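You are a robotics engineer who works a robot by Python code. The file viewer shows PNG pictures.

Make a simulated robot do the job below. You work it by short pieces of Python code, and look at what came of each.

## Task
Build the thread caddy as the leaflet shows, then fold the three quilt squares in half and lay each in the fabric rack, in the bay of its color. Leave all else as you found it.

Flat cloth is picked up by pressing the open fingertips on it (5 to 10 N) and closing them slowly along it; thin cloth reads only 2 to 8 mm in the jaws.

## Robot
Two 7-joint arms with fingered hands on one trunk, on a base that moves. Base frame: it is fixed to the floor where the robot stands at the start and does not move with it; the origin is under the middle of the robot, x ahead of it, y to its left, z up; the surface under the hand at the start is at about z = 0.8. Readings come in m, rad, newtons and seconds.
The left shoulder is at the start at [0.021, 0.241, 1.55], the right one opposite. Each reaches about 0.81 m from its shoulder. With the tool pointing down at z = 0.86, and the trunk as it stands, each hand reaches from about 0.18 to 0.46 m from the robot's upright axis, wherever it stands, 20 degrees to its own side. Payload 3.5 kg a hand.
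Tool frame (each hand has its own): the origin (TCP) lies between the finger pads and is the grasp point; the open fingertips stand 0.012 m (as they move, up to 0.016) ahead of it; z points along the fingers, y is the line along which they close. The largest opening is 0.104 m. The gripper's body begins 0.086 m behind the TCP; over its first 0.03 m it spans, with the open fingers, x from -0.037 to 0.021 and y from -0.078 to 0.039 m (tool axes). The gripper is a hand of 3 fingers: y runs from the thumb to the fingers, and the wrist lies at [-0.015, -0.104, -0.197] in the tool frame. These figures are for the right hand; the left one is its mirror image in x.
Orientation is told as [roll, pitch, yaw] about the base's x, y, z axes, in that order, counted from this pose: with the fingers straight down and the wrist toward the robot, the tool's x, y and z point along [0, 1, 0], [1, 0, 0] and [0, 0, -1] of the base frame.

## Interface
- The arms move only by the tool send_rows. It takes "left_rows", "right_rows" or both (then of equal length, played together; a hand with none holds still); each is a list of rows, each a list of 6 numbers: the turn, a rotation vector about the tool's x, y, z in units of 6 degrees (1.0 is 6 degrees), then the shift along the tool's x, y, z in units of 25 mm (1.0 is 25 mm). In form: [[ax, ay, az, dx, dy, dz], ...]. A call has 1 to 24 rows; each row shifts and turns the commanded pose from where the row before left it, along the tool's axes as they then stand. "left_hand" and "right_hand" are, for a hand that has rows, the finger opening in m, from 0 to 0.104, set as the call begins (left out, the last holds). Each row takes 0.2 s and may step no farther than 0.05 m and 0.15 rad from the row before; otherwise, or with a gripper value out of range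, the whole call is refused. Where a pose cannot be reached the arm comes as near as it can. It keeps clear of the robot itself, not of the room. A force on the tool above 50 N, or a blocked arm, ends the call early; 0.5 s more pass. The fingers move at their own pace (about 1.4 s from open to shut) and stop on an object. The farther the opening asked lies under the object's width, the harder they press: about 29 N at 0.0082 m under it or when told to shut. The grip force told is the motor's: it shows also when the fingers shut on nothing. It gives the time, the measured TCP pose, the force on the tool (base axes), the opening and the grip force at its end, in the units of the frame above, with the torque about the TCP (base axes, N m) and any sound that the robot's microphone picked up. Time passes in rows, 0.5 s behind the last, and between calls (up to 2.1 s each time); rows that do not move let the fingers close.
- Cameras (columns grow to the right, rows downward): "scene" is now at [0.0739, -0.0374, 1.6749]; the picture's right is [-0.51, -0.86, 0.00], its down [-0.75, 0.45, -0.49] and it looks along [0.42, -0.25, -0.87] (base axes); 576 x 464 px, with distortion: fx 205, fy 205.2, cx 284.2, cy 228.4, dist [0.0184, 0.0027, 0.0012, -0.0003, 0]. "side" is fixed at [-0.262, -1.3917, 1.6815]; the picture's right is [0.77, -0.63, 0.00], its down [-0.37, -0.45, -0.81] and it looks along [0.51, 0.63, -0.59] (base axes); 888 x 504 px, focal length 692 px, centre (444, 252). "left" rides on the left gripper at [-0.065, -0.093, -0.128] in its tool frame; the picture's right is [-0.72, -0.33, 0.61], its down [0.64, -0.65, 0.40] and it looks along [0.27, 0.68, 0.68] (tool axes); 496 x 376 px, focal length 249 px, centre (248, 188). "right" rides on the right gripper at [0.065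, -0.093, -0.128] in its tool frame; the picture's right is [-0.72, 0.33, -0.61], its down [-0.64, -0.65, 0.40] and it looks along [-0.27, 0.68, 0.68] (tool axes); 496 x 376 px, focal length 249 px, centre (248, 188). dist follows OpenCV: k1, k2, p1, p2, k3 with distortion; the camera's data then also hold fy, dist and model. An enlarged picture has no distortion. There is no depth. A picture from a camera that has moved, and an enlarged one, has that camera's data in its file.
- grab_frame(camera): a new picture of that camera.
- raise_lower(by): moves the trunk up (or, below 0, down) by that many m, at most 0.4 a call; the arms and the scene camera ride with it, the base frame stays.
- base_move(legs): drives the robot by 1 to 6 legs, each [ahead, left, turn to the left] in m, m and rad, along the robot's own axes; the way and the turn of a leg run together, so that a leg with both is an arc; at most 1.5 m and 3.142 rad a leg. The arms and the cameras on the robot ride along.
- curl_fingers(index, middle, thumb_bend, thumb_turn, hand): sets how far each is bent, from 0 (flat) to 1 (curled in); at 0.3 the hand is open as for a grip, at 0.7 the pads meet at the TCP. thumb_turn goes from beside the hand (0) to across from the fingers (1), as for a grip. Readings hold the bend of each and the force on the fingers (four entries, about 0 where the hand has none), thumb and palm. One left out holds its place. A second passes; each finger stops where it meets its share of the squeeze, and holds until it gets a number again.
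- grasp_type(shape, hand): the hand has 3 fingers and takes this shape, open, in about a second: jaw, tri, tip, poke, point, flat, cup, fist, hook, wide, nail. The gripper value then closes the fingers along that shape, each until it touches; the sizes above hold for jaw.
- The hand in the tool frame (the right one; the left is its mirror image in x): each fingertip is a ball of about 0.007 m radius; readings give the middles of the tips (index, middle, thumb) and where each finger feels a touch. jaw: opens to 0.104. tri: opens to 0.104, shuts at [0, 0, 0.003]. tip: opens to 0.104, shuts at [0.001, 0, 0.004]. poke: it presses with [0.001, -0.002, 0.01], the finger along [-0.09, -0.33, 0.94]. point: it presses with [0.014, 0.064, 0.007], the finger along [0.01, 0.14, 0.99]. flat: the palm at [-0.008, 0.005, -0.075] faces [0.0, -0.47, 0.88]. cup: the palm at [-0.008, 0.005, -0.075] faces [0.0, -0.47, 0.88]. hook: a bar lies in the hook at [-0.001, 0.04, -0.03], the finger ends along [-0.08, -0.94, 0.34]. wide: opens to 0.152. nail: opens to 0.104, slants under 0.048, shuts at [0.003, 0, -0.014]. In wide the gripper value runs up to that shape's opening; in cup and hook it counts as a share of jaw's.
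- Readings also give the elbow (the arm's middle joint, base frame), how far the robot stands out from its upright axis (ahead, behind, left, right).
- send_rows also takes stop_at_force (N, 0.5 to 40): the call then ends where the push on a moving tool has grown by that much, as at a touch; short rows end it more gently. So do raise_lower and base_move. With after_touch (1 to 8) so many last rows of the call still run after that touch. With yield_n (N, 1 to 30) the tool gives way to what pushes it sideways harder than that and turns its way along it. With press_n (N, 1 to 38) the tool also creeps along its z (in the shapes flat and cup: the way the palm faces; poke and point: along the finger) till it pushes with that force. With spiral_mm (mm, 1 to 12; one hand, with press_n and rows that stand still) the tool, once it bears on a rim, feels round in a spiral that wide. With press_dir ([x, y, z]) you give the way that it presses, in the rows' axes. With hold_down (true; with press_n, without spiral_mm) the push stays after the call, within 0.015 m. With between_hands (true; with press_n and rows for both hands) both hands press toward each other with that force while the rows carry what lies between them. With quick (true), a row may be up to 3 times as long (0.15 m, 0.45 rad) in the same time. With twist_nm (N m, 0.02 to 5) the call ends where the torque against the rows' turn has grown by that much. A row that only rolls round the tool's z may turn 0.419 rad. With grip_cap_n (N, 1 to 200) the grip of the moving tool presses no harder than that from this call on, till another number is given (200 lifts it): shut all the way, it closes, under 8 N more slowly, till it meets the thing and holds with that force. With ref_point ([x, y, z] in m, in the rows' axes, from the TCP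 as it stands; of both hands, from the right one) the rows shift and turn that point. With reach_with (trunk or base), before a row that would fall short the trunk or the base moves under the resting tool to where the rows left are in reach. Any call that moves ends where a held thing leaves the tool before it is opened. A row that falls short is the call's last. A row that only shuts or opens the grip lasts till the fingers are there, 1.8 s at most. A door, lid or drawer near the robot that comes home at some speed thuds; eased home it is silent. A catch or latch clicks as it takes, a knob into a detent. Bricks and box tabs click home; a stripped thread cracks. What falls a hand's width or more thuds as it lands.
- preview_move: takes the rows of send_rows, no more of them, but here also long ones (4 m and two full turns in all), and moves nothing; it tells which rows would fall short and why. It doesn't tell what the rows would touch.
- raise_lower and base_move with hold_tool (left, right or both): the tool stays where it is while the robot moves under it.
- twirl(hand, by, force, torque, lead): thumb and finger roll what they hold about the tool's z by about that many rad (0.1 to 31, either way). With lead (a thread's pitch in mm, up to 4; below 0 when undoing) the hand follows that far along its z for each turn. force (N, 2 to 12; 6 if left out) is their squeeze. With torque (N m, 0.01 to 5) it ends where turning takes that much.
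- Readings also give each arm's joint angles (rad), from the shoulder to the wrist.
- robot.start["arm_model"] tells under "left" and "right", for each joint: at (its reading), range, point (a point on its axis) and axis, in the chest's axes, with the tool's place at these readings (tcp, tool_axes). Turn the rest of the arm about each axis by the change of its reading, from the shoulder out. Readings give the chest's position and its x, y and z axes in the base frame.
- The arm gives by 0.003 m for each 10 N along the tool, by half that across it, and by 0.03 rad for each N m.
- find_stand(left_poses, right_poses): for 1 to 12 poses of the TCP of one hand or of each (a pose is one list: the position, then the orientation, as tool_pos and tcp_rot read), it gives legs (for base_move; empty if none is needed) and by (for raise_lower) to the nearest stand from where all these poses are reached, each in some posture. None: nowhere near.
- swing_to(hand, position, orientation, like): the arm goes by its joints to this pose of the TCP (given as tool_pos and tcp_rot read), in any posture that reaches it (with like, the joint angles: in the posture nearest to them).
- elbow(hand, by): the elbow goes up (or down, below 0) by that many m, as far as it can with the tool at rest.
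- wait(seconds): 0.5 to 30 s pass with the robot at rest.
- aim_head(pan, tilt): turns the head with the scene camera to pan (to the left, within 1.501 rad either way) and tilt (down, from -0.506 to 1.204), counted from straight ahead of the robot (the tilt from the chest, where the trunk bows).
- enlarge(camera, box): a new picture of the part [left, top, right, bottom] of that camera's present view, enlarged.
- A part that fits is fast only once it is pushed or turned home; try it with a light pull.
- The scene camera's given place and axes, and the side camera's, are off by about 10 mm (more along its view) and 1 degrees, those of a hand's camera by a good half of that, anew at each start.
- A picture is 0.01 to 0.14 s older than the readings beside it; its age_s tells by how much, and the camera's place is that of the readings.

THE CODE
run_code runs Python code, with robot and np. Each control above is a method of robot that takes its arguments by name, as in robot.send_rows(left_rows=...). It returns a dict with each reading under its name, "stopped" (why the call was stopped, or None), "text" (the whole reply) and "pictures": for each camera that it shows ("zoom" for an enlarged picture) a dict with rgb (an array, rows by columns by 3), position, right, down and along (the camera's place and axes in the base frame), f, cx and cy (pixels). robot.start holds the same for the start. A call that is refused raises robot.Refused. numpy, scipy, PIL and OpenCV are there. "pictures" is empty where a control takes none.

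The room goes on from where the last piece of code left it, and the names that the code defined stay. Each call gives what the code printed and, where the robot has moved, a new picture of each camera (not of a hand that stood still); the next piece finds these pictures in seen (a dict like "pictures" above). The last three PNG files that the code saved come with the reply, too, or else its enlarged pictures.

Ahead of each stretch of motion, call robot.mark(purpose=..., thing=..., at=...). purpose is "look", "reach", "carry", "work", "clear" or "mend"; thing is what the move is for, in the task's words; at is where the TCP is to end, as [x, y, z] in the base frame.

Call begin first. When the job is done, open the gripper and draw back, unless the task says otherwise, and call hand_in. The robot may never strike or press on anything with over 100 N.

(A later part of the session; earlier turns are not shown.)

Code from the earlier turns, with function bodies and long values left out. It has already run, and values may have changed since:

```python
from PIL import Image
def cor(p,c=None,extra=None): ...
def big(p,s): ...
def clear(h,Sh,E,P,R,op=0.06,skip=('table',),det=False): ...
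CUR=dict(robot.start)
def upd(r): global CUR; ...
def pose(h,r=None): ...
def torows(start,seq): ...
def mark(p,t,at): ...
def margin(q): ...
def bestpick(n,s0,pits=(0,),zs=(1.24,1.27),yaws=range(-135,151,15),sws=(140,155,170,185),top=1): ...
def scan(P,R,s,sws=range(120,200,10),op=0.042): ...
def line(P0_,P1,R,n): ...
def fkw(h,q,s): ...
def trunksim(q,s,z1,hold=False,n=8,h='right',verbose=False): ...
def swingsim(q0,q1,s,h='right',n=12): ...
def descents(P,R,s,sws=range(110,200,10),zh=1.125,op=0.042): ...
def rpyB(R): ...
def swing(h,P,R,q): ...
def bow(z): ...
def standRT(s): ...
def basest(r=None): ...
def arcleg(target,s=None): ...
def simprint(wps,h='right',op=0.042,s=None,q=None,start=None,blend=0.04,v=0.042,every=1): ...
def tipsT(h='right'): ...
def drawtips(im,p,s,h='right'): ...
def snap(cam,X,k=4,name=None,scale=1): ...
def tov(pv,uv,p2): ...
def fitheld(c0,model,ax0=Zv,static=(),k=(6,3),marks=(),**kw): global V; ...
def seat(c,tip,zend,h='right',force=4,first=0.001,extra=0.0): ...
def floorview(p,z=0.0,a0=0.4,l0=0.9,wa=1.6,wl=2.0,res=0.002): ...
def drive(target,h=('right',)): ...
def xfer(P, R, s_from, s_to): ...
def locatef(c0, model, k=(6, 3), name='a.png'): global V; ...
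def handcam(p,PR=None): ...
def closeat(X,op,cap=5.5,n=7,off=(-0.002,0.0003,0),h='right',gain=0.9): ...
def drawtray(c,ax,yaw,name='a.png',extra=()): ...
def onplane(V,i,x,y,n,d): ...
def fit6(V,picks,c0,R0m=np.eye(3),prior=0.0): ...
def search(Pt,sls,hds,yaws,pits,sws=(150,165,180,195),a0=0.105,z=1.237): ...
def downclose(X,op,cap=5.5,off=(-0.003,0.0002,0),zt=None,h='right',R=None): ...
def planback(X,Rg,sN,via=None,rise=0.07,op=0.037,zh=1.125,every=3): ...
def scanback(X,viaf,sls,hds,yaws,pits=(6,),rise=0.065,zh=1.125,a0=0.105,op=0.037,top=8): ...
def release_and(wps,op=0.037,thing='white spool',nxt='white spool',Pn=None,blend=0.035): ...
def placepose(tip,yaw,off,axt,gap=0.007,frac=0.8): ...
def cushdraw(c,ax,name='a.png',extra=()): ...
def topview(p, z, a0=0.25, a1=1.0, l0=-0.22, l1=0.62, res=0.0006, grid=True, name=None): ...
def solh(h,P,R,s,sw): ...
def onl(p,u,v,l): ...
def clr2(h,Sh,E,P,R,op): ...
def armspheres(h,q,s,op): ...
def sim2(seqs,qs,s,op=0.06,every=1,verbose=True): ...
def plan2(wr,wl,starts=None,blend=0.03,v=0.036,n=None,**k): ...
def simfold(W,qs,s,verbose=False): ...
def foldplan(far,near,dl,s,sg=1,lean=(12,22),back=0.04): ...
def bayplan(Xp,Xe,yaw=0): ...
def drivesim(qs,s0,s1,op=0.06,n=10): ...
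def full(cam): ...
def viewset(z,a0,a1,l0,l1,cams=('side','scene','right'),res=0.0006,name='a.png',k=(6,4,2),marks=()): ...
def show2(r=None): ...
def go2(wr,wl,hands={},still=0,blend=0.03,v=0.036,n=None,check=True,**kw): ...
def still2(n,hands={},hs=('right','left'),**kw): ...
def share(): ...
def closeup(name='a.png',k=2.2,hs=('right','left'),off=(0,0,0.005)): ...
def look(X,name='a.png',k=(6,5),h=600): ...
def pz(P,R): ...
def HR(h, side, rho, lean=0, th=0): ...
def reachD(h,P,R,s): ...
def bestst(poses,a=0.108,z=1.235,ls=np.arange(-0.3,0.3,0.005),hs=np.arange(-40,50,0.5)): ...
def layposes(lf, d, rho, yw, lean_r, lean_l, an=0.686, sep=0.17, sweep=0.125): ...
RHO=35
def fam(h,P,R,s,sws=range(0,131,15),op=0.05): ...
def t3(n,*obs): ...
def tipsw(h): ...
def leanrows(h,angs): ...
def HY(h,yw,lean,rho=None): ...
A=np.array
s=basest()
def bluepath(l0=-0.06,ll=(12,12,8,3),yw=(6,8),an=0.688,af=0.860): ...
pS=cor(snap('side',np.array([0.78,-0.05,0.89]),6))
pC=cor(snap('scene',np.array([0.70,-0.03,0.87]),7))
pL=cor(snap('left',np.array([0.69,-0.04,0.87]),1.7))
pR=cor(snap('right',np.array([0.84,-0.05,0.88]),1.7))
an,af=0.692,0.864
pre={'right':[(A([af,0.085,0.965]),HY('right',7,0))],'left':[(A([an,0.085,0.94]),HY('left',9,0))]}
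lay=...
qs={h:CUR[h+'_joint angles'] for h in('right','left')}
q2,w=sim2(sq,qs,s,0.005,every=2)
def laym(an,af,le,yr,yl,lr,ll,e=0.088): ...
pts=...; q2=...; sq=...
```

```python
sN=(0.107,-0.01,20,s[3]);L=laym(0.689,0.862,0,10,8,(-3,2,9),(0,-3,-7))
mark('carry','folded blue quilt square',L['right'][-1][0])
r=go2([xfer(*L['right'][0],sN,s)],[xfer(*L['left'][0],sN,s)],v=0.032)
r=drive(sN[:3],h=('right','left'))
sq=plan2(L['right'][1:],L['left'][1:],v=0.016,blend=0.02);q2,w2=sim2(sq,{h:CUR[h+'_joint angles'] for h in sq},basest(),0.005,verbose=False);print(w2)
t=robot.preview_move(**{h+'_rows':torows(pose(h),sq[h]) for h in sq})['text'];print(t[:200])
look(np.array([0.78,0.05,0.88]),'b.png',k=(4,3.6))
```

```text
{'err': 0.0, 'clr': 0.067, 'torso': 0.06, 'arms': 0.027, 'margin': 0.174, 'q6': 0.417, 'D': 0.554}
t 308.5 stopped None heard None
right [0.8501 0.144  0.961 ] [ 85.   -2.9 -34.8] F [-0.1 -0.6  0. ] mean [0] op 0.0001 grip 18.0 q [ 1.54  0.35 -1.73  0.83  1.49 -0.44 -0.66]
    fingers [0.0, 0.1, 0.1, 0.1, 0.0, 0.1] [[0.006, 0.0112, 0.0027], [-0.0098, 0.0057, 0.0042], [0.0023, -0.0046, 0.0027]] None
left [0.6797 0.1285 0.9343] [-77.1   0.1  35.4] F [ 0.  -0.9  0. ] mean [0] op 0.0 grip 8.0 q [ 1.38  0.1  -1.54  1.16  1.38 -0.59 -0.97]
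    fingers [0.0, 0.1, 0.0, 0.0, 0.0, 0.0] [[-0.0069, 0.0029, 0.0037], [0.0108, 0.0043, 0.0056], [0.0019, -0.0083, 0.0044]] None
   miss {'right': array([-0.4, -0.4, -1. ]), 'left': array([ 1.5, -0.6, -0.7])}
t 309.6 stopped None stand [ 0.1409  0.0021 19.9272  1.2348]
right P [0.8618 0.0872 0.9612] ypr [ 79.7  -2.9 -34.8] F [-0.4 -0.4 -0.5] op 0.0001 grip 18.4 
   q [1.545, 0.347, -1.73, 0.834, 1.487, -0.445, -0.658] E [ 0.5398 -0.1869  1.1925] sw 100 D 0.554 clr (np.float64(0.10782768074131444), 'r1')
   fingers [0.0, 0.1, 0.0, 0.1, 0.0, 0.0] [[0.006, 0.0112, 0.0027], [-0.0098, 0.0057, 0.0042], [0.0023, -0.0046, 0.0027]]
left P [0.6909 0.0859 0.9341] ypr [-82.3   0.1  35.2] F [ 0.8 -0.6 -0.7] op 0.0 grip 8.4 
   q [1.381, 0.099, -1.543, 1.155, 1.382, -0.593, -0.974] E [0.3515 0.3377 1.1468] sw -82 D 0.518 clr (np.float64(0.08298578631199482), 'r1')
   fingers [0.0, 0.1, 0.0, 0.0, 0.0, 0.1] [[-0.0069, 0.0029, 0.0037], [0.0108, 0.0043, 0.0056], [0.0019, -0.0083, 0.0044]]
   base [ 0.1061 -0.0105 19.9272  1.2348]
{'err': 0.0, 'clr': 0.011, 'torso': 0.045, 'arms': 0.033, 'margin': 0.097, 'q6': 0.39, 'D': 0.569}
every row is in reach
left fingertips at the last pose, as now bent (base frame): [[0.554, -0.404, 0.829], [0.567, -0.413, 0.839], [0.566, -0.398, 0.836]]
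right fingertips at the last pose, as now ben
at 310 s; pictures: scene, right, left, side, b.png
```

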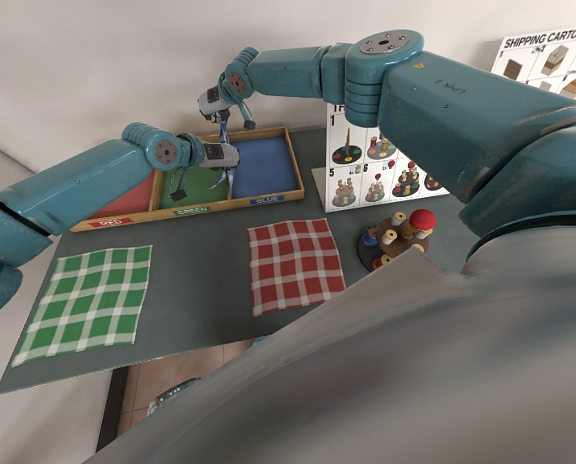

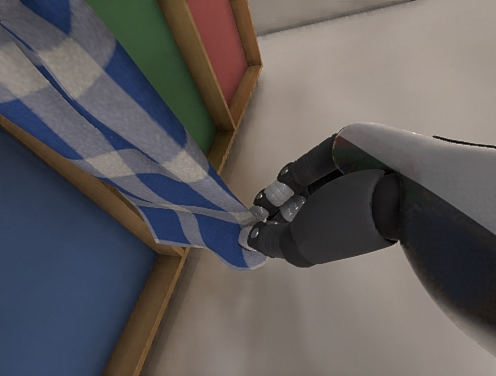

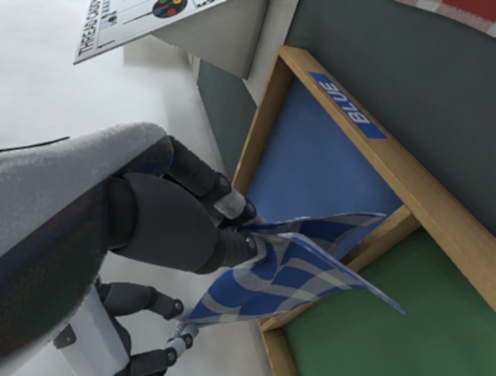

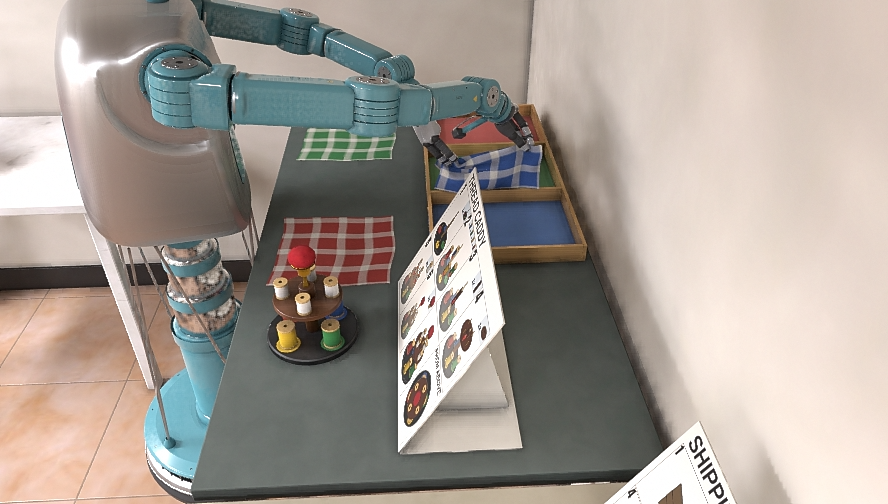

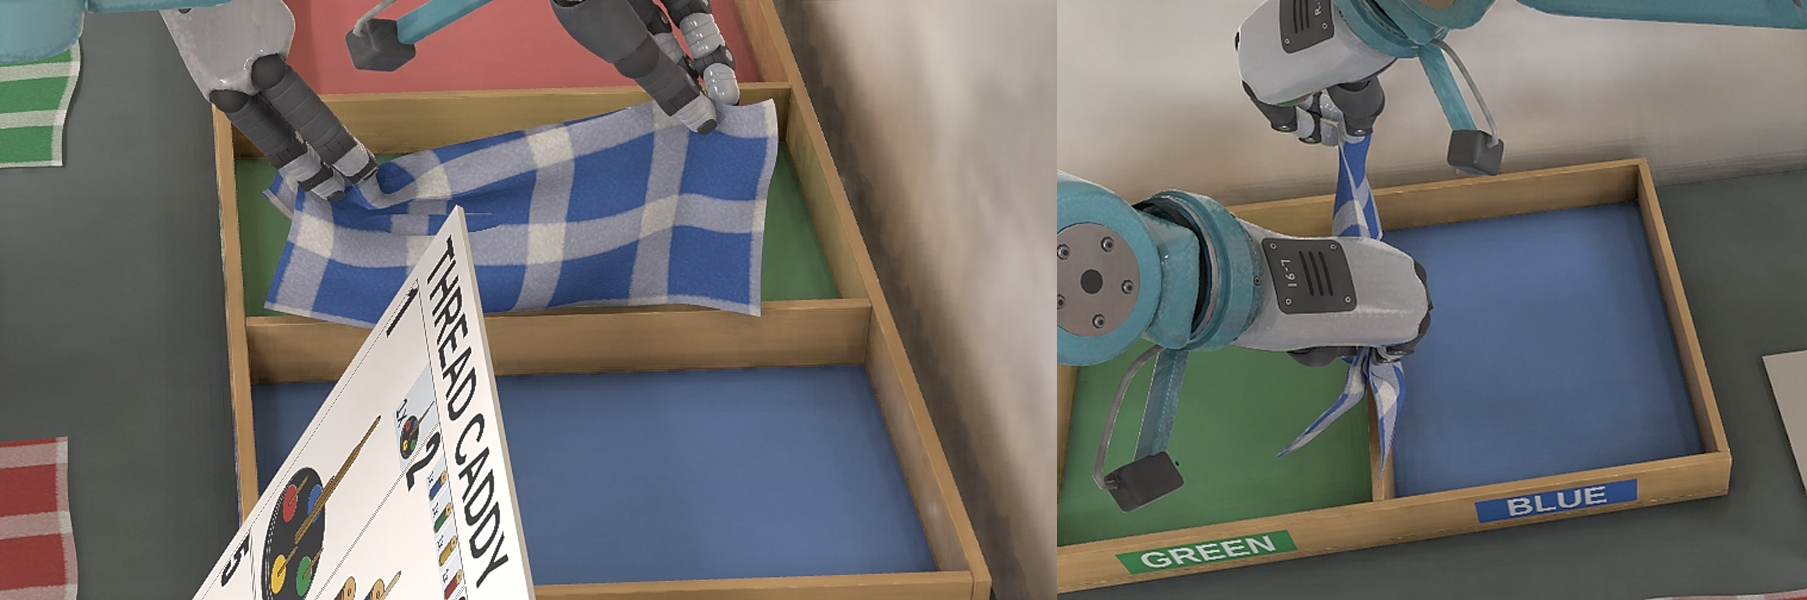

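```python
an,af=0.69,0.862
wr=[(A([af,0.074,0.945]),HY('right',10,-2)),(A([af,0.07,0.92]),HY('right',10,-1)),(A([af,0.014,0.884]),HY('right',10,4)),(A([af,-0.036,0.837]),HY('right',10,11))]
wl=[(A([an,0.072,0.918]),HY('left',8,0)),(A([an,0.068,0.893]),HY('left',8,0)),(A([an,0.03,0.866]),HY('left',8,-3)),(A([an,-0.009,0.838]),HY('left',8,-6))]
sq=plan2(wr,wl,v=0.016,blend=0.02);q2,w2=sim2(sq,{h:CUR[h+'_joint angles'] for h in sq},basest(),0.005,verbose=False);print(w2)
pts=fkw('right',q2['right'],basest())[2];lf=clear('right',pts[1],pts[3],*sq['right'][-1],0.026,det=True)['leaf'][0];print(lf)
t=robot.preview_move(**{h+'_rows':torows(pose(h),sq[h]) for h in sq})['text'];print(t[:100])
assert t.startswith('every row') and lf>0.02 and w2['margin']>0.03
r=go2(wr,wl,v=0.016,blend=0.02)
closeup('a.png',k=1.1,off=(0,0,0.01));look(np.array([0.78,0.0,0.83]),'b.png',k=(4.5,4.5))
```

```text
{'err': 0.0, 'clr': 0.012, 'torso': 0.038, 'arms': 0.032, 'margin': 0.061, 'q6': 0.41, 'D': 0.572}
0.029804806013824812
every row is in reach
left fingertips at the last pose, as now bent (base frame): [[0.549, -0.413, 0
{'err': 0.0, 'clr': 0.013, 'torso': 0.038, 'arms': 0.023, 'margin': 0.061, 'q6': 0.41, 'D': 0.572}
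t 313.4 stopped None heard None
right [ 0.8619 -0.0366  0.8362] [ 80.2  10.8 -35.1] F [ 0.1 -0.4 -0.1] mean [0] op 0.0001 grip 17.7 q [ 1.33  0.43 -1.68  0.69  1.54 -0.45 -1.01]
    fingers [0.0, 0.0, 0.0, 0.1, 0.0, 0.0] [[0.006, 0.0112, 0.0027], [-0.0098, 0.0057, 0.0042], [0.0023, -0.0046, 0.0027]] None
left [ 0.6908 -0.0098  0.8374] [-81.9   6.1  35. ] F [-0.1 -1.1 -0.2] mean [0] op 0.0 grip 7.7 q [ 1.2  -0.34 -1.6   0.59  1.31 -0.51 -1.1 ]
    fingers [0.0, 0.0, 0.1, 0.1, 0.1, 0.0] [[-0.0069, 0.0029, 0.0037], [0.0108, 0.0043, 0.0056], [0.0019, -0.0083, 0.0044]] None
   miss {'right': array([-0.1, -0.6, -0.8]), 'left': array([ 0.8, -0.8, -0.6])}
at 313 s; pictures: scene, right, left, side, a.png, b.png
```

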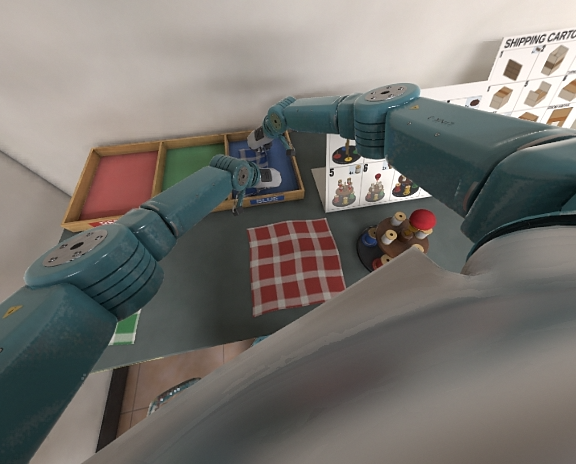

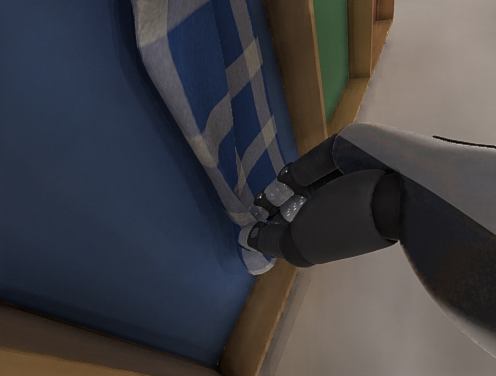

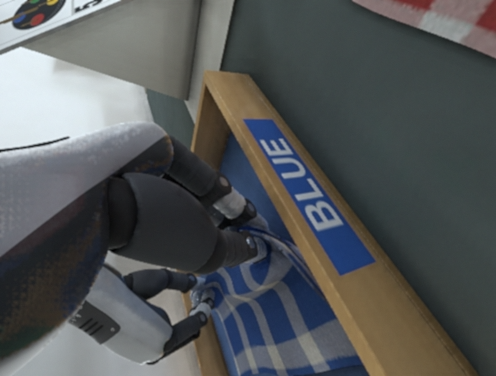

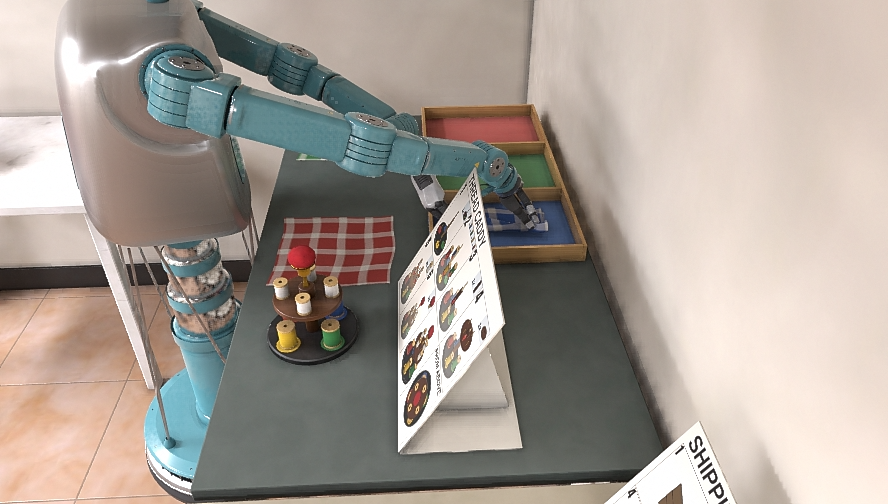

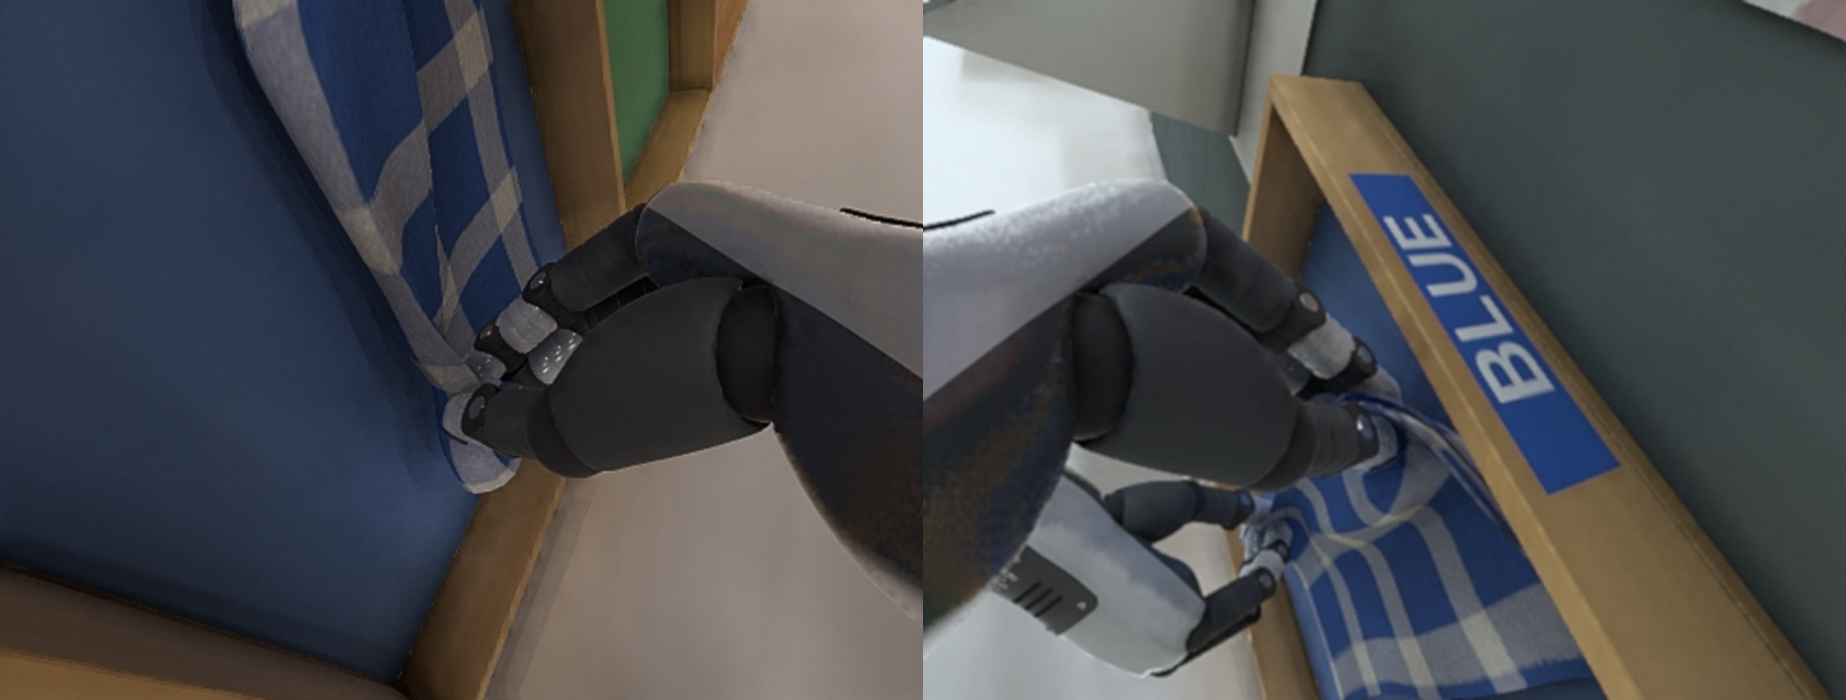

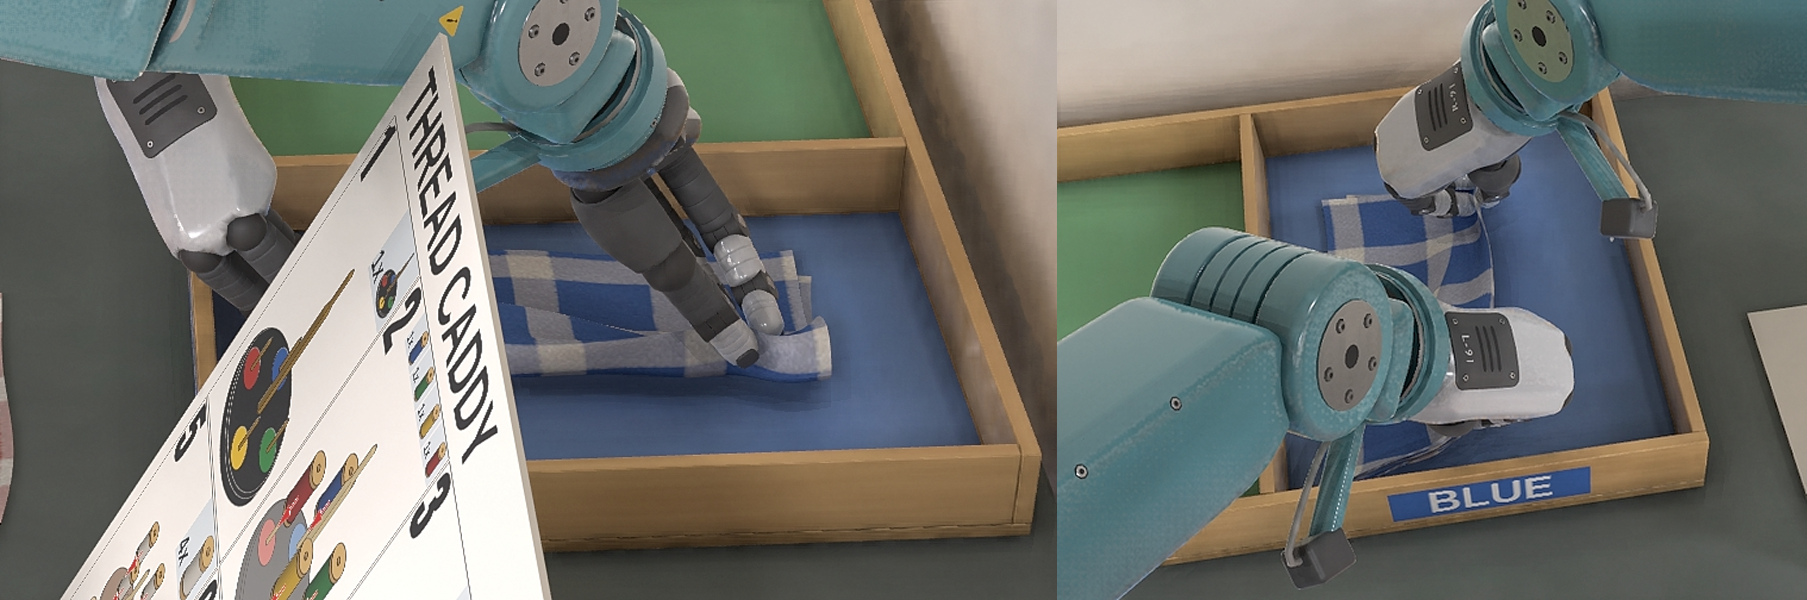

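```python
s=basest();sR=(-0.02,-0.03,20,s[3])
Pr,Rr=pose('right');Pl,Rl=pose('left')
Hr=(A([0.511,-0.060,0.895]),HR('right',-1,RHO,-2.6,-1.4));Hl=(A([0.336,-0.0557,0.895]),HR('left',1,RHO,2.6,-1.4))
pr=xfer(*Hr,sR,s);pl=xfer(*Hl,sR,s)
wr=[(Pr+[0,-0.006,0.002],Rr),(Pr+[-0.012,-0.012,0.06],HY('right',8,14)),(A([0.76,-0.035,0.925]),HY('right',4,10)),pr]
wl=[(Pl+[-0.002,-0.01,0.003],Rl),(Pl+[-0.015,-0.026,0.06],HY('left',8,-4)),(A([0.585,-0.04,0.925]),HY('left',4,0)),pl]
sq=plan2(wr,wl,v=0.024,blend=0.015);q2,w=sim2(sq,{h:CUR[h+'_joint angles'] for h in sq},s,0.05,every=1);print(w)
drivesim(q2,s,sR,0.05,4)
```

```text
r [ 0.86  -0.043  0.845] [ 80.  11. -35.] [ 1.4  0.5 -1.7  0.8  1.5 -0.5 -1. ] sw98 e0.000 0.024 leaf tor0.17 | l [ 0.688 -0.019  0.843] [-82.   6.  35.] [ 1.2 -0.4 -1.6  0.6  1.3 -0.5 -1.1] sw74 e0.000 0.016 rf tor0.03 | arms 0.031
r [ 0.856 -0.045  0.865] [ 81.  12. -35.] [ 1.4  0.5 -1.7  0.9  1.5 -0.5 -0.9] sw100 e0.000 0.026 leaf tor0.17 | l [ 0.684 -0.026  0.862] [-82.   5.  35.] [ 1.3 -0.3 -1.6  0.7  1.2 -0.5 -0.9] sw78 e0.000 0.031 rf tor0.04 | arms 0.031
r [ 0.852 -0.048  0.887] [ 82.  14. -35.] [ 1.5  0.6 -1.8  1.   1.4 -0.6 -0.8] sw101 e0.000 0.032 leaf tor0.18 | l [ 0.679 -0.032  0.884] [-82.   4.  35.] [ 1.3 -0.3 -1.6  0.8  1.2 -0.6 -0.8] sw79 e0.000 0.040 rf tor0.05 | arms 0.031
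r [ 0.835 -0.046  0.901] [ 83.  13. -35.] [ 1.5  0.6 -1.8  1.1  1.3 -0.6 -0.7] sw102 e0.000 0.040 leaf tor0.19 | l [ 0.665 -0.036  0.901] [-82.   4.  35.] [ 1.3 -0.2 -1.7  1.   1.1 -0.6 -0.6] sw81 e0.000 0.048 rf tor0.07 | arms 0.027
r [ 0.814 -0.043  0.908] [ 84.  12. -35.] [ 1.5  0.7 -1.8  1.3  1.2 -0.6 -0.5] sw102 e0.000 0.046 leaf tor0.19 | l [ 0.643 -0.037  0.907] [-83.   3.  35.] [ 1.3 -0.1 -1.7  1.2  1.  -0.6 -0.5] sw82 e0.000 0.052 rf tor0.08 | arms 0.029
r [ 0.792 -0.04   0.915] [ 85.  11. -35.] [ 1.6  0.7 -1.8  1.4  1.1 -0.6 -0.4] sw102 e0.000 0.052 leaf tor0.20 | l [ 0.62  -0.038  0.914] [-84.   2.  35.] [ 1.3 -0.1 -1.7  1.3  0.9 -0.6 -0.4] sw81 e0.000 0.062 rf tor0.09 | arms 0.030
r [ 0.77  -0.037  0.922] [ 86.  10. -35.] [ 1.6  0.8 -1.8  1.5  1.  -0.6 -0.3] sw101 e0.000 0.062 leaf tor0.20 | l [ 0.598 -0.039  0.921] [-85.   1.  35.] [ 1.3 -0.  -1.7  1.5  0.8 -0.7 -0.3] sw80 e0.000 0.078 rf tor0.10 | arms 0.030
r [ 0.748 -0.036  0.922] [ 86.   9. -35.] [ 1.6  0.8 -1.8  1.7  1.  -0.6 -0.3] sw100 e0.000 0.070 leaf tor0.20 | l [ 0.575 -0.04   0.923] [-86.  -0.  35.] [ 1.3  0.  -1.7  1.6  0.8 -0.7 -0.3] sw79 e0.000 0.093 rf tor0.10 | arms 0.030
r [ 0.726 -0.037  0.917] [ 87.   6. -35.] [ 1.5  0.9 -1.8  1.8  0.8 -0.6 -0.2] sw99 e0.000 0.075 leaf tor0.21 | l [ 0.553 -0.039  0.917] [-87.  -1.  35.] [ 1.3  0.1 -1.7  1.7  0.7 -0.7 -0.2] sw78 e0.000 0.103 rf tor0.11 | arms 0.031
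r [ 0.703 -0.038  0.911] [ 87.   4. -35.] [ 1.5  1.  -1.8  1.8  0.7 -0.6 -0.1] sw98 e0.000 0.075 rf tor0.21 | l [ 0.53  -0.038  0.912] [-88.  -1.  35.] [ 1.3  0.1 -1.7  1.7  0.6 -0.8 -0.2] sw76 e0.000 0.116 rf tor0.10 | arms 0.034
r [ 0.681 -0.039  0.906] [ 88.   2. -35.] [ 1.4  1.  -1.7  1.9  0.6 -0.6  0. ] sw97 e0.000 0.059 rf tor0.21 | l [ 0.507 -0.038  0.906] [-89.  -2.  35.] [ 1.2  0.1 -1.7  1.8  0.6 -0.8 -0.2] sw75 e0.000 0.133 rf tor0.08 | arms 0.037
r [ 0.659 -0.04   0.9  ] [ 88.  -0. -35.] [ 1.3  1.  -1.7  2.   0.5 -0.6  0.1] sw96 e0.000 0.047 rf tor0.22 | l [ 0.484 -0.037  0.901] [-90.  -2.  35.] [ 1.2  0.2 -1.7  1.9  0.5 -0.8 -0.1] sw73 e0.000 0.151 rf tor0.06 | arms 0.040
r [ 0.643 -0.041  0.897] [ 88.  -2. -35.] [ 1.3  1.1 -1.7  2.   0.4 -0.6  0.2] sw96 e0.000 0.044 rf tor0.22 | l [ 0.469 -0.037  0.897] [-91.  -2.  35.] [ 1.2  0.2 -1.7  1.9  0.5 -0.8 -0.1] sw72 e0.000 0.165 rf tor0.05 | arms 0.042
r [ 0.637 -0.041  0.895] [ 89.  -3. -35.] [ 1.2  1.1 -1.7  2.1  0.4 -0.6  0.2] sw96 e0.000 0.043 rf tor0.22 | l [ 0.462 -0.036  0.895] [-91.  -3.  35.] [ 1.1  0.2 -1.7  2.   0.5 -0.8 -0.1] sw72 e0.000 0.171 rf tor0.04 | arms 0.044
{'err': 0.0, 'clr': 0.016, 'torso': 0.034, 'arms': 0.027, 'margin': 0.038, 'q6': 0.465, 'D': 0.572}
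[ 0.106 -0.01  19.916  1.235] r [ 0.64 -0.04  0.9 ] 0.043 rf | l [ 0.46 -0.04  0.9 ] 0.171 rf |  legs 0.232
[ 0.074 -0.015 19.937  1.235] r [ 0.61 -0.05  0.9 ] 0.053 rf | l [ 0.43 -0.04  0.9 ] 0.167 tray |  legs 0.214
[ 0.043 -0.02  19.958  1.235] r [ 0.57 -0.05  0.9 ] 0.072 cush | l [ 0.4  -0.05  0.9 ] 0.162 tray |  legs 0.196
[ 0.011 -0.025 19.979  1.235] r [ 0.54 -0.06  0.9 ] 0.070 cush | l [ 0.37 -0.05  0.9 ] 0.157 tray |  legs 0.181
[-0.02  -0.03  20.     1.235] r [ 0.51 -0.06  0.9 ] 0.068 cush | l [ 0.34 -0.06  0.9 ] 0.154 tray |  legs 0.167
at 313 s; pictures: none, as the robot has not moved
```

```python
rows={h+'_rows':[[0.]*6]*2+torows(pose(h),sq[h]) for h in sq}
t=robot.preview_move(**rows)['text'];print(t[:100]);assert t.startswith('every row')
mark('clear','folded blue quilt square',pr[0])
r=upd(robot.send_rows(**rows,right_hand=0.05,left_hand=0.05));show2(r)
look(np.array([0.78,0.0,0.83]),'b.png',k=(4.5,4.5));closeup('a.png',k=1.0)
viewset(0.811,0.62,0.98,-0.14,0.13,cams=('side','scene','right'),name='c.png',k=(6,5,2))
```

```text
every row is in reach
left fingertips at the last pose, as now bent (base frame): [[0.347, -0.3, 0.8
t 318.2 stopped None heard None
right [ 0.6382 -0.0395  0.8948] [ 88.4  -2.5 -34.8] F [ 0.1  0.3 -0.7] mean [0] op 0.0492 grip 0.1 q [ 1.23  1.08 -1.66  2.07  0.37 -0.57  0.19]
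    fingers [0.0, 0.0, 0.1, 0.0, 0.0, 0.0] [[0.0059, 0.0313, 0.004], [-0.0108, 0.0315, 0.004], [-0.0003, -0.0336, 0.0024]] None
left [ 0.4595 -0.0356  0.8961] [-91.4  -2.5  35.1] F [ 0.5 -1.  -0.5] mean [0] op 0.0468 grip 0.1 q [ 1.09  0.2  -1.66  1.98  0.47 -0.84 -0.17]
    fingers [0.0, 0.0, 0.0, 0.0, 0.1, 0.0] [[-0.0057, 0.0313, 0.0038], [0.011, 0.032, 0.0033], [0.0006, -0.0329, 0.0035]] None
at 318 s; pictures: scene, right, left, side, b.png, a.png, c.png
```

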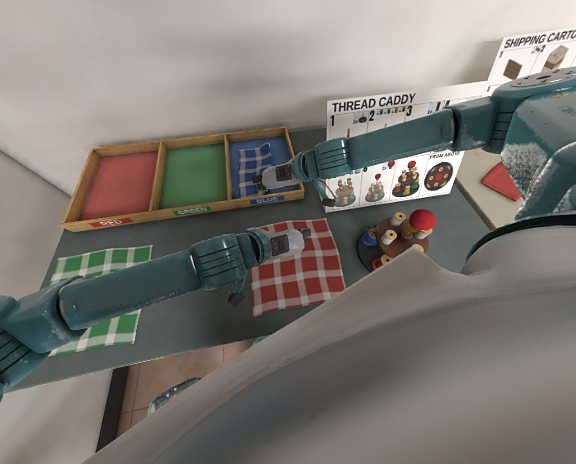

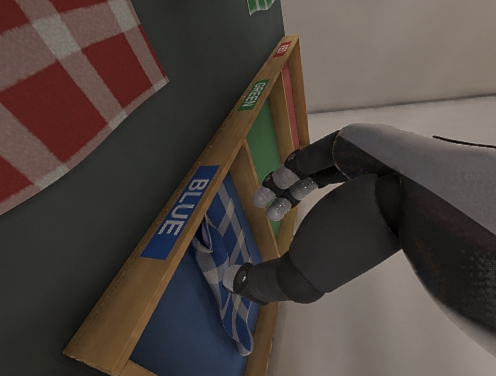

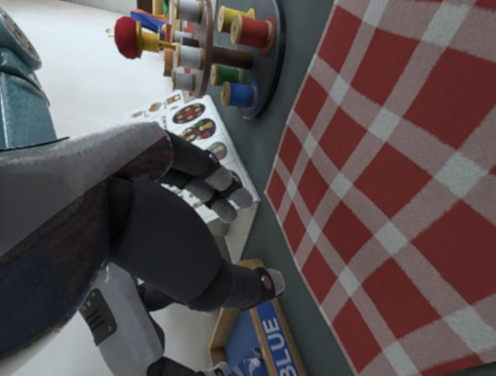

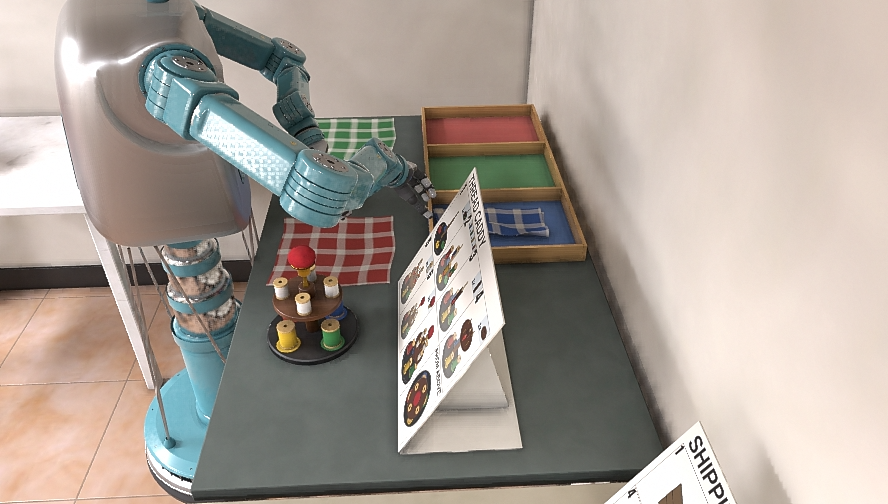

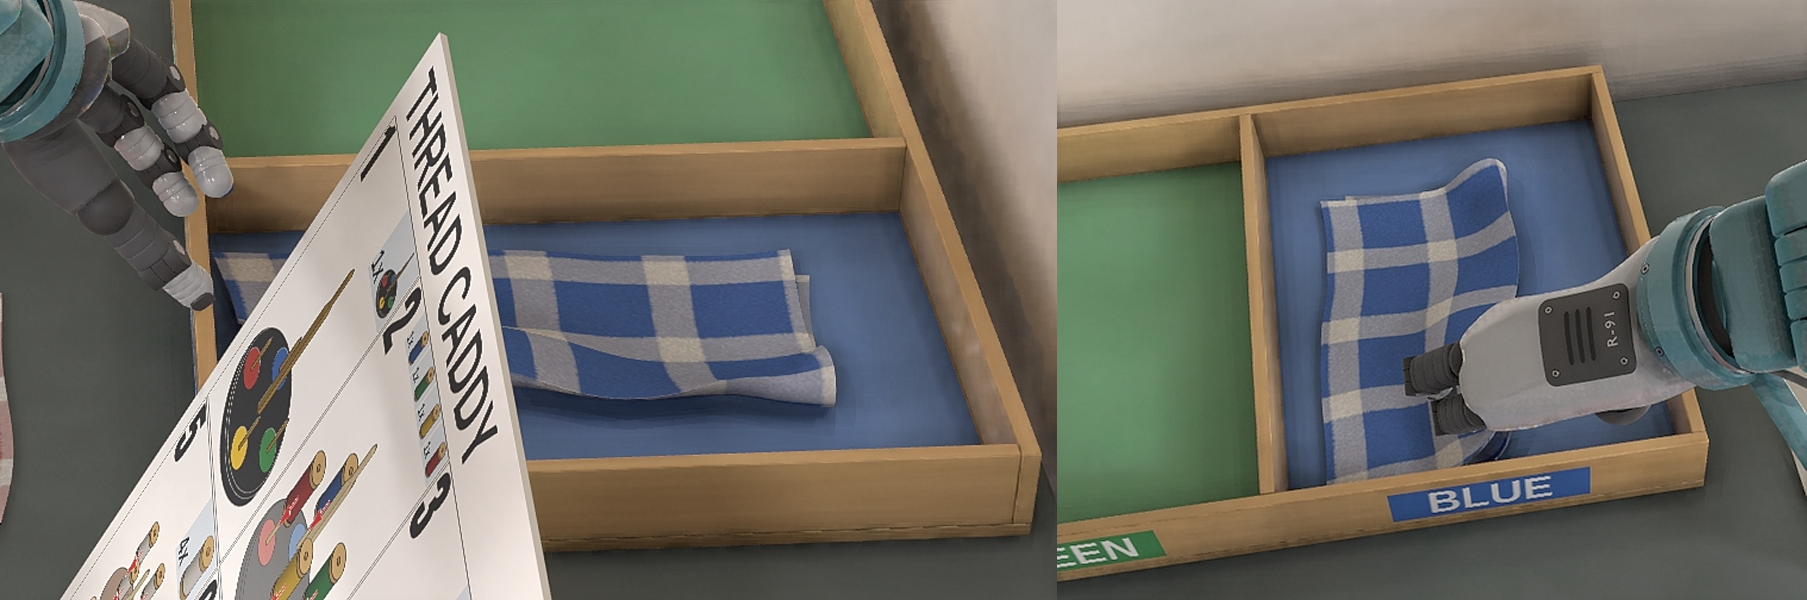

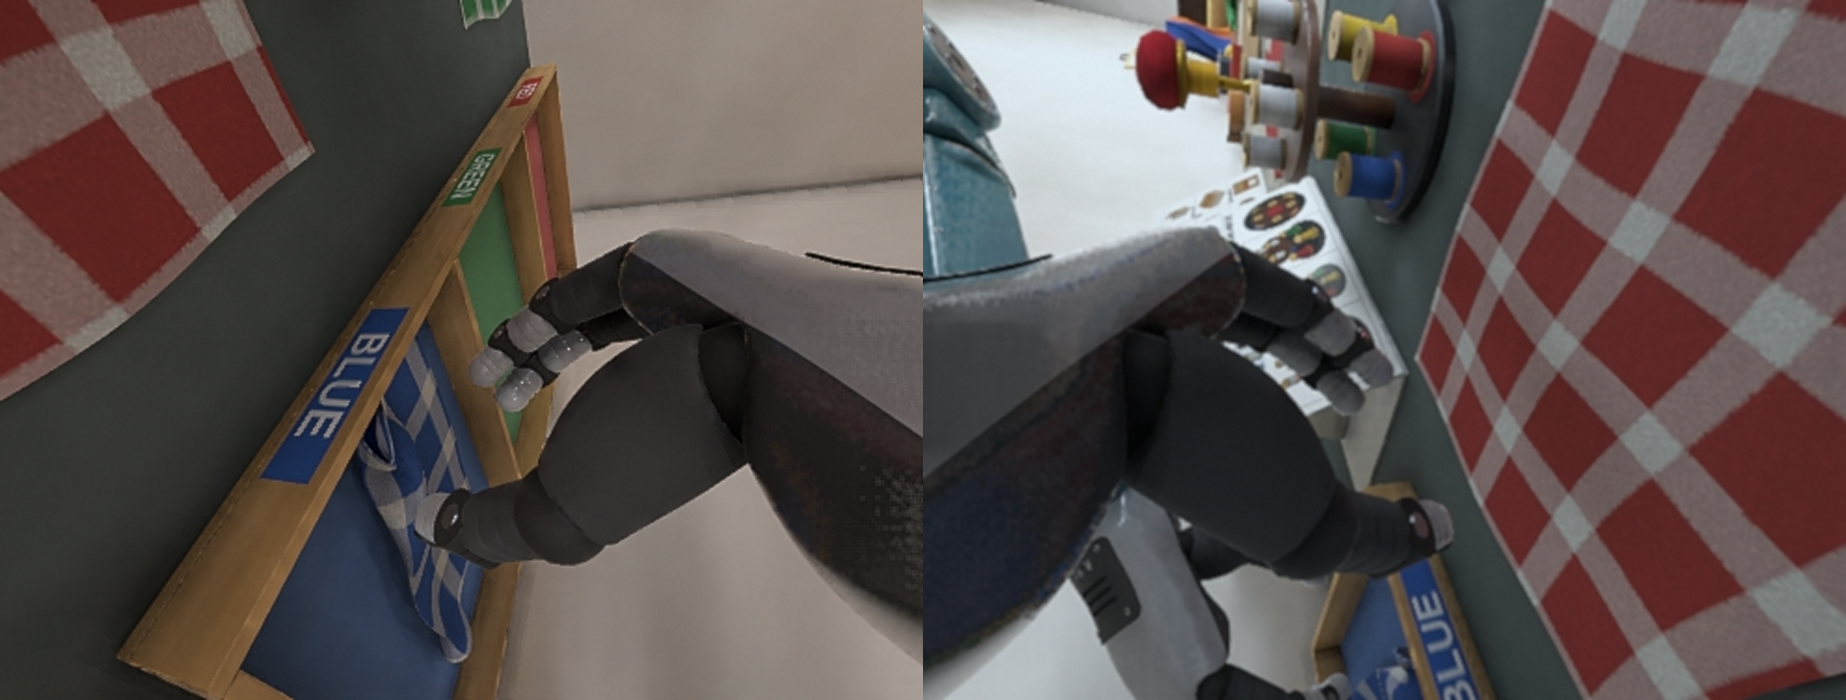

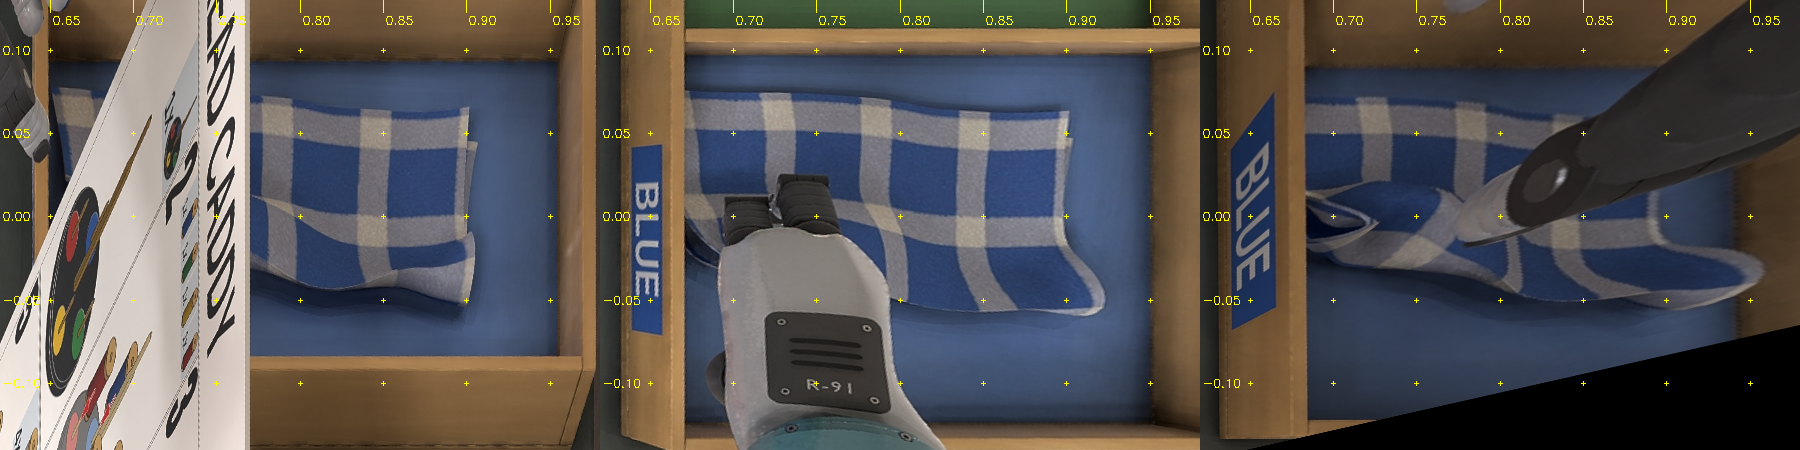

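```python
pR=cor(snap('right',np.array([0.72,-0.005,0.825]),3.5));pL=cor(snap('left',np.array([0.72,-0.005,0.825]),4));pC=cor(snap('scene',np.array([0.72,0.0,0.82]),7))
def rot(im,k): return np.ascontiguousarray(np.rot90(im,k))
Image.fromarray((255*(big(pR,2.6)/255.)**0.7).astype(np.uint8)).save('a.png');Image.fromarray((255*(big(pL,2)/255.)**0.7).astype(np.uint8)).save('b.png');Image.fromarray(big(pC,1.6)).save('c.png')
```

```text
at 318 s; pictures: a.png, b.png, c.png
```

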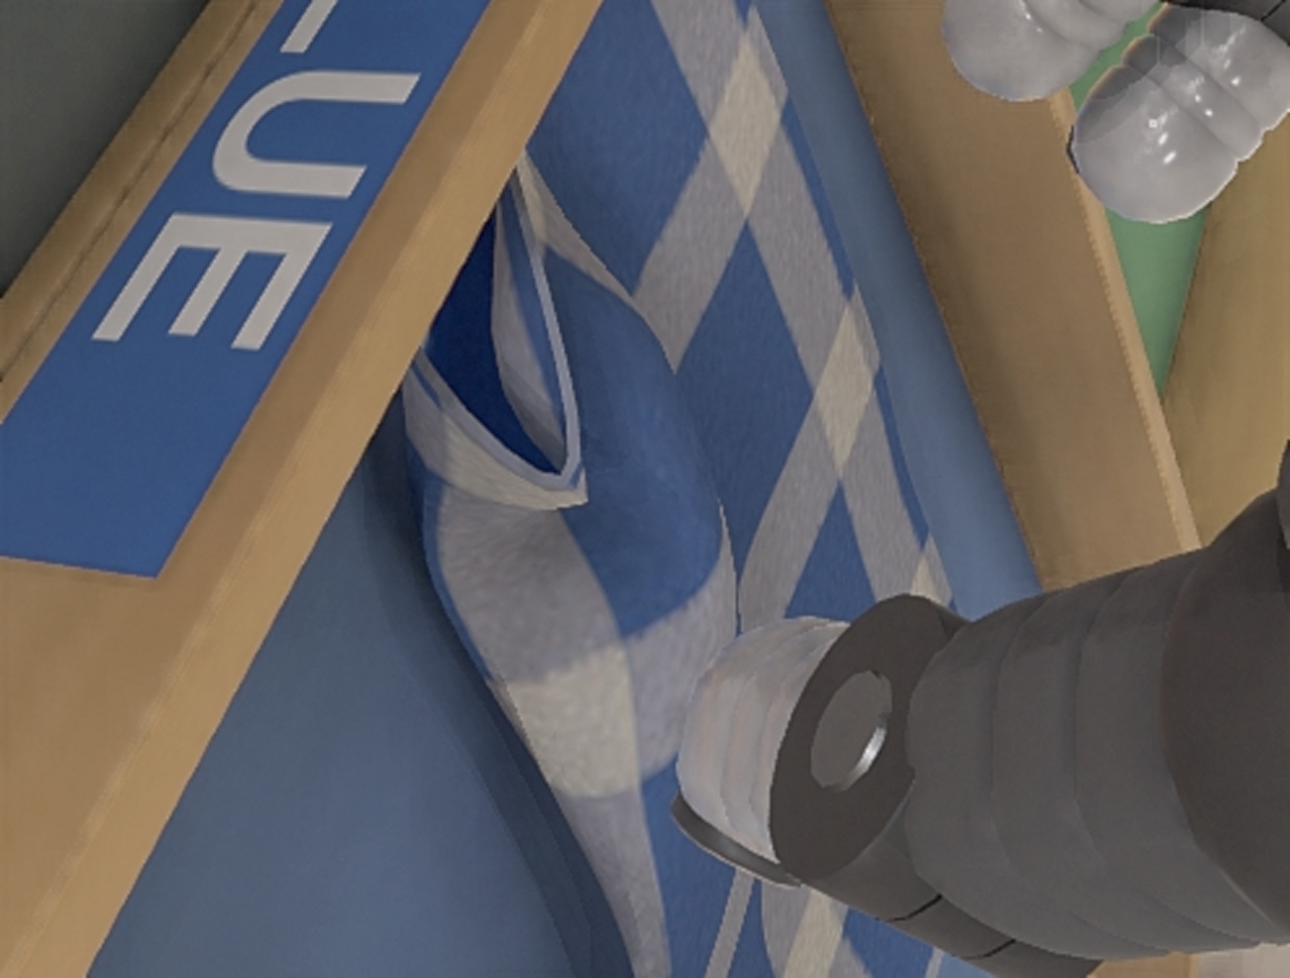

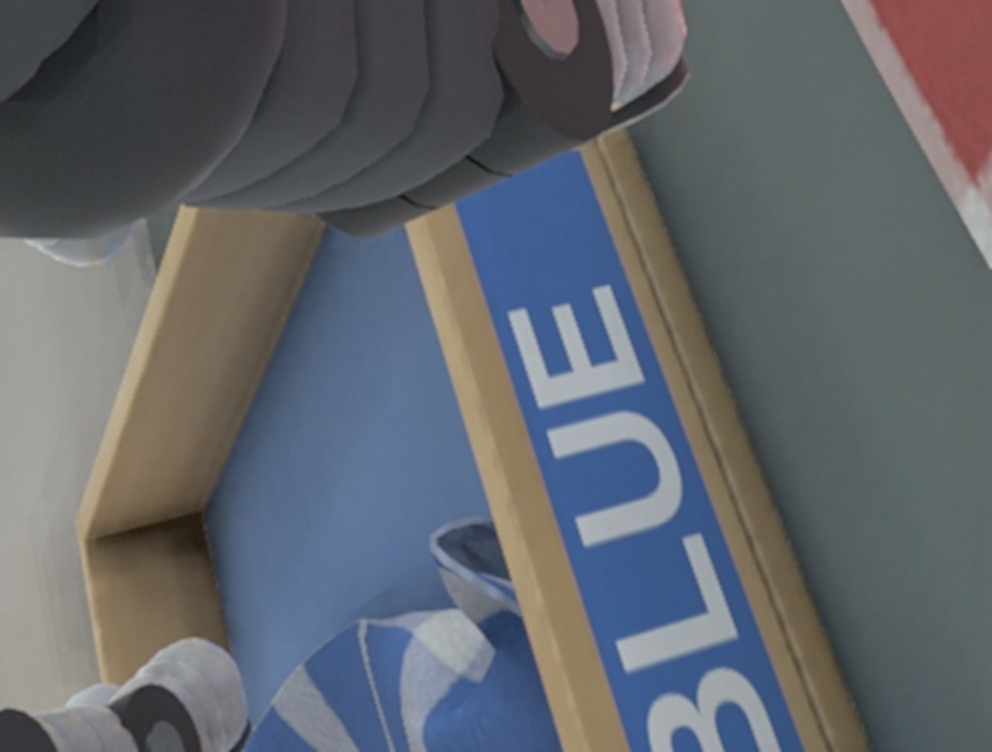

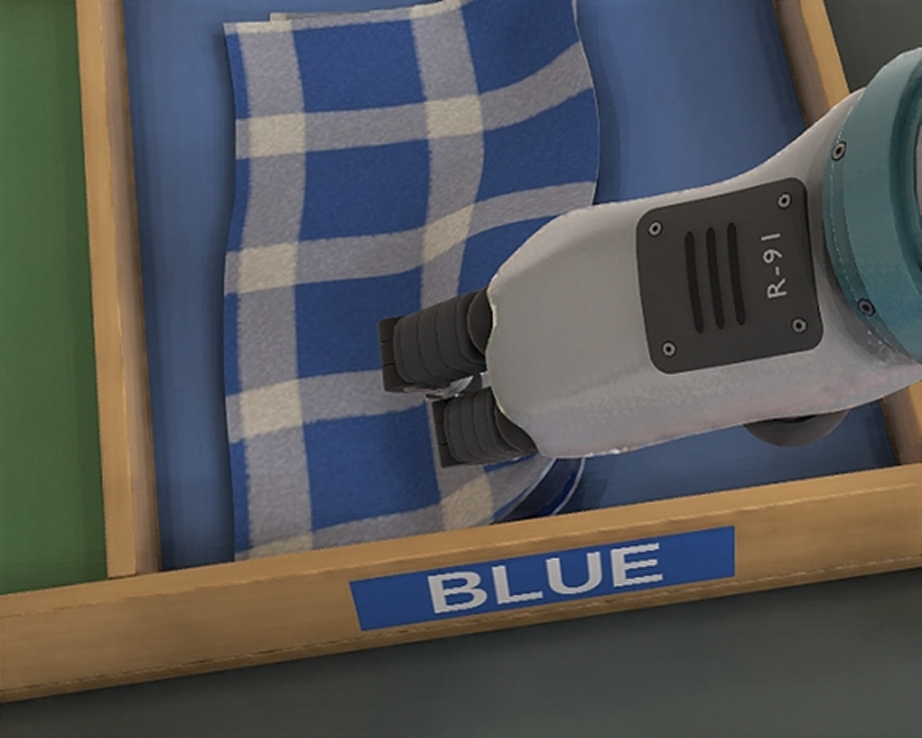

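```python
t3('apex',(pR,2.6,572,482),(pL,2,435,540))
t3('sq2 a',(pR,2.6,622,640),(pL,2,478,682))
t3('sq2 b',(pR,2.6,492,682),(pL,2,495,648))
t3('sq2 c',(pR,2.6,640,785),(pL,2,412,630))
t3('pleat',(pR,2.6,720,560),(pL,2,425,722))
```

```text
apex [ 0.6812 -0.0293  0.8383] [0.0001 0.0001]
sq2 a [ 0.7307 -0.0195  0.8211] [0.0006 0.0006]
sq2 b [ 0.732  -0.0258  0.8112] [0.0042 0.0042]
sq2 c [ 0.7402 -0.0321  0.8263] [0.0002 0.0002]
pleat [ 0.719  -0.014   0.8359] [0.0006 0.0006]
at 318 s; pictures: none, as the robot has not moved
```

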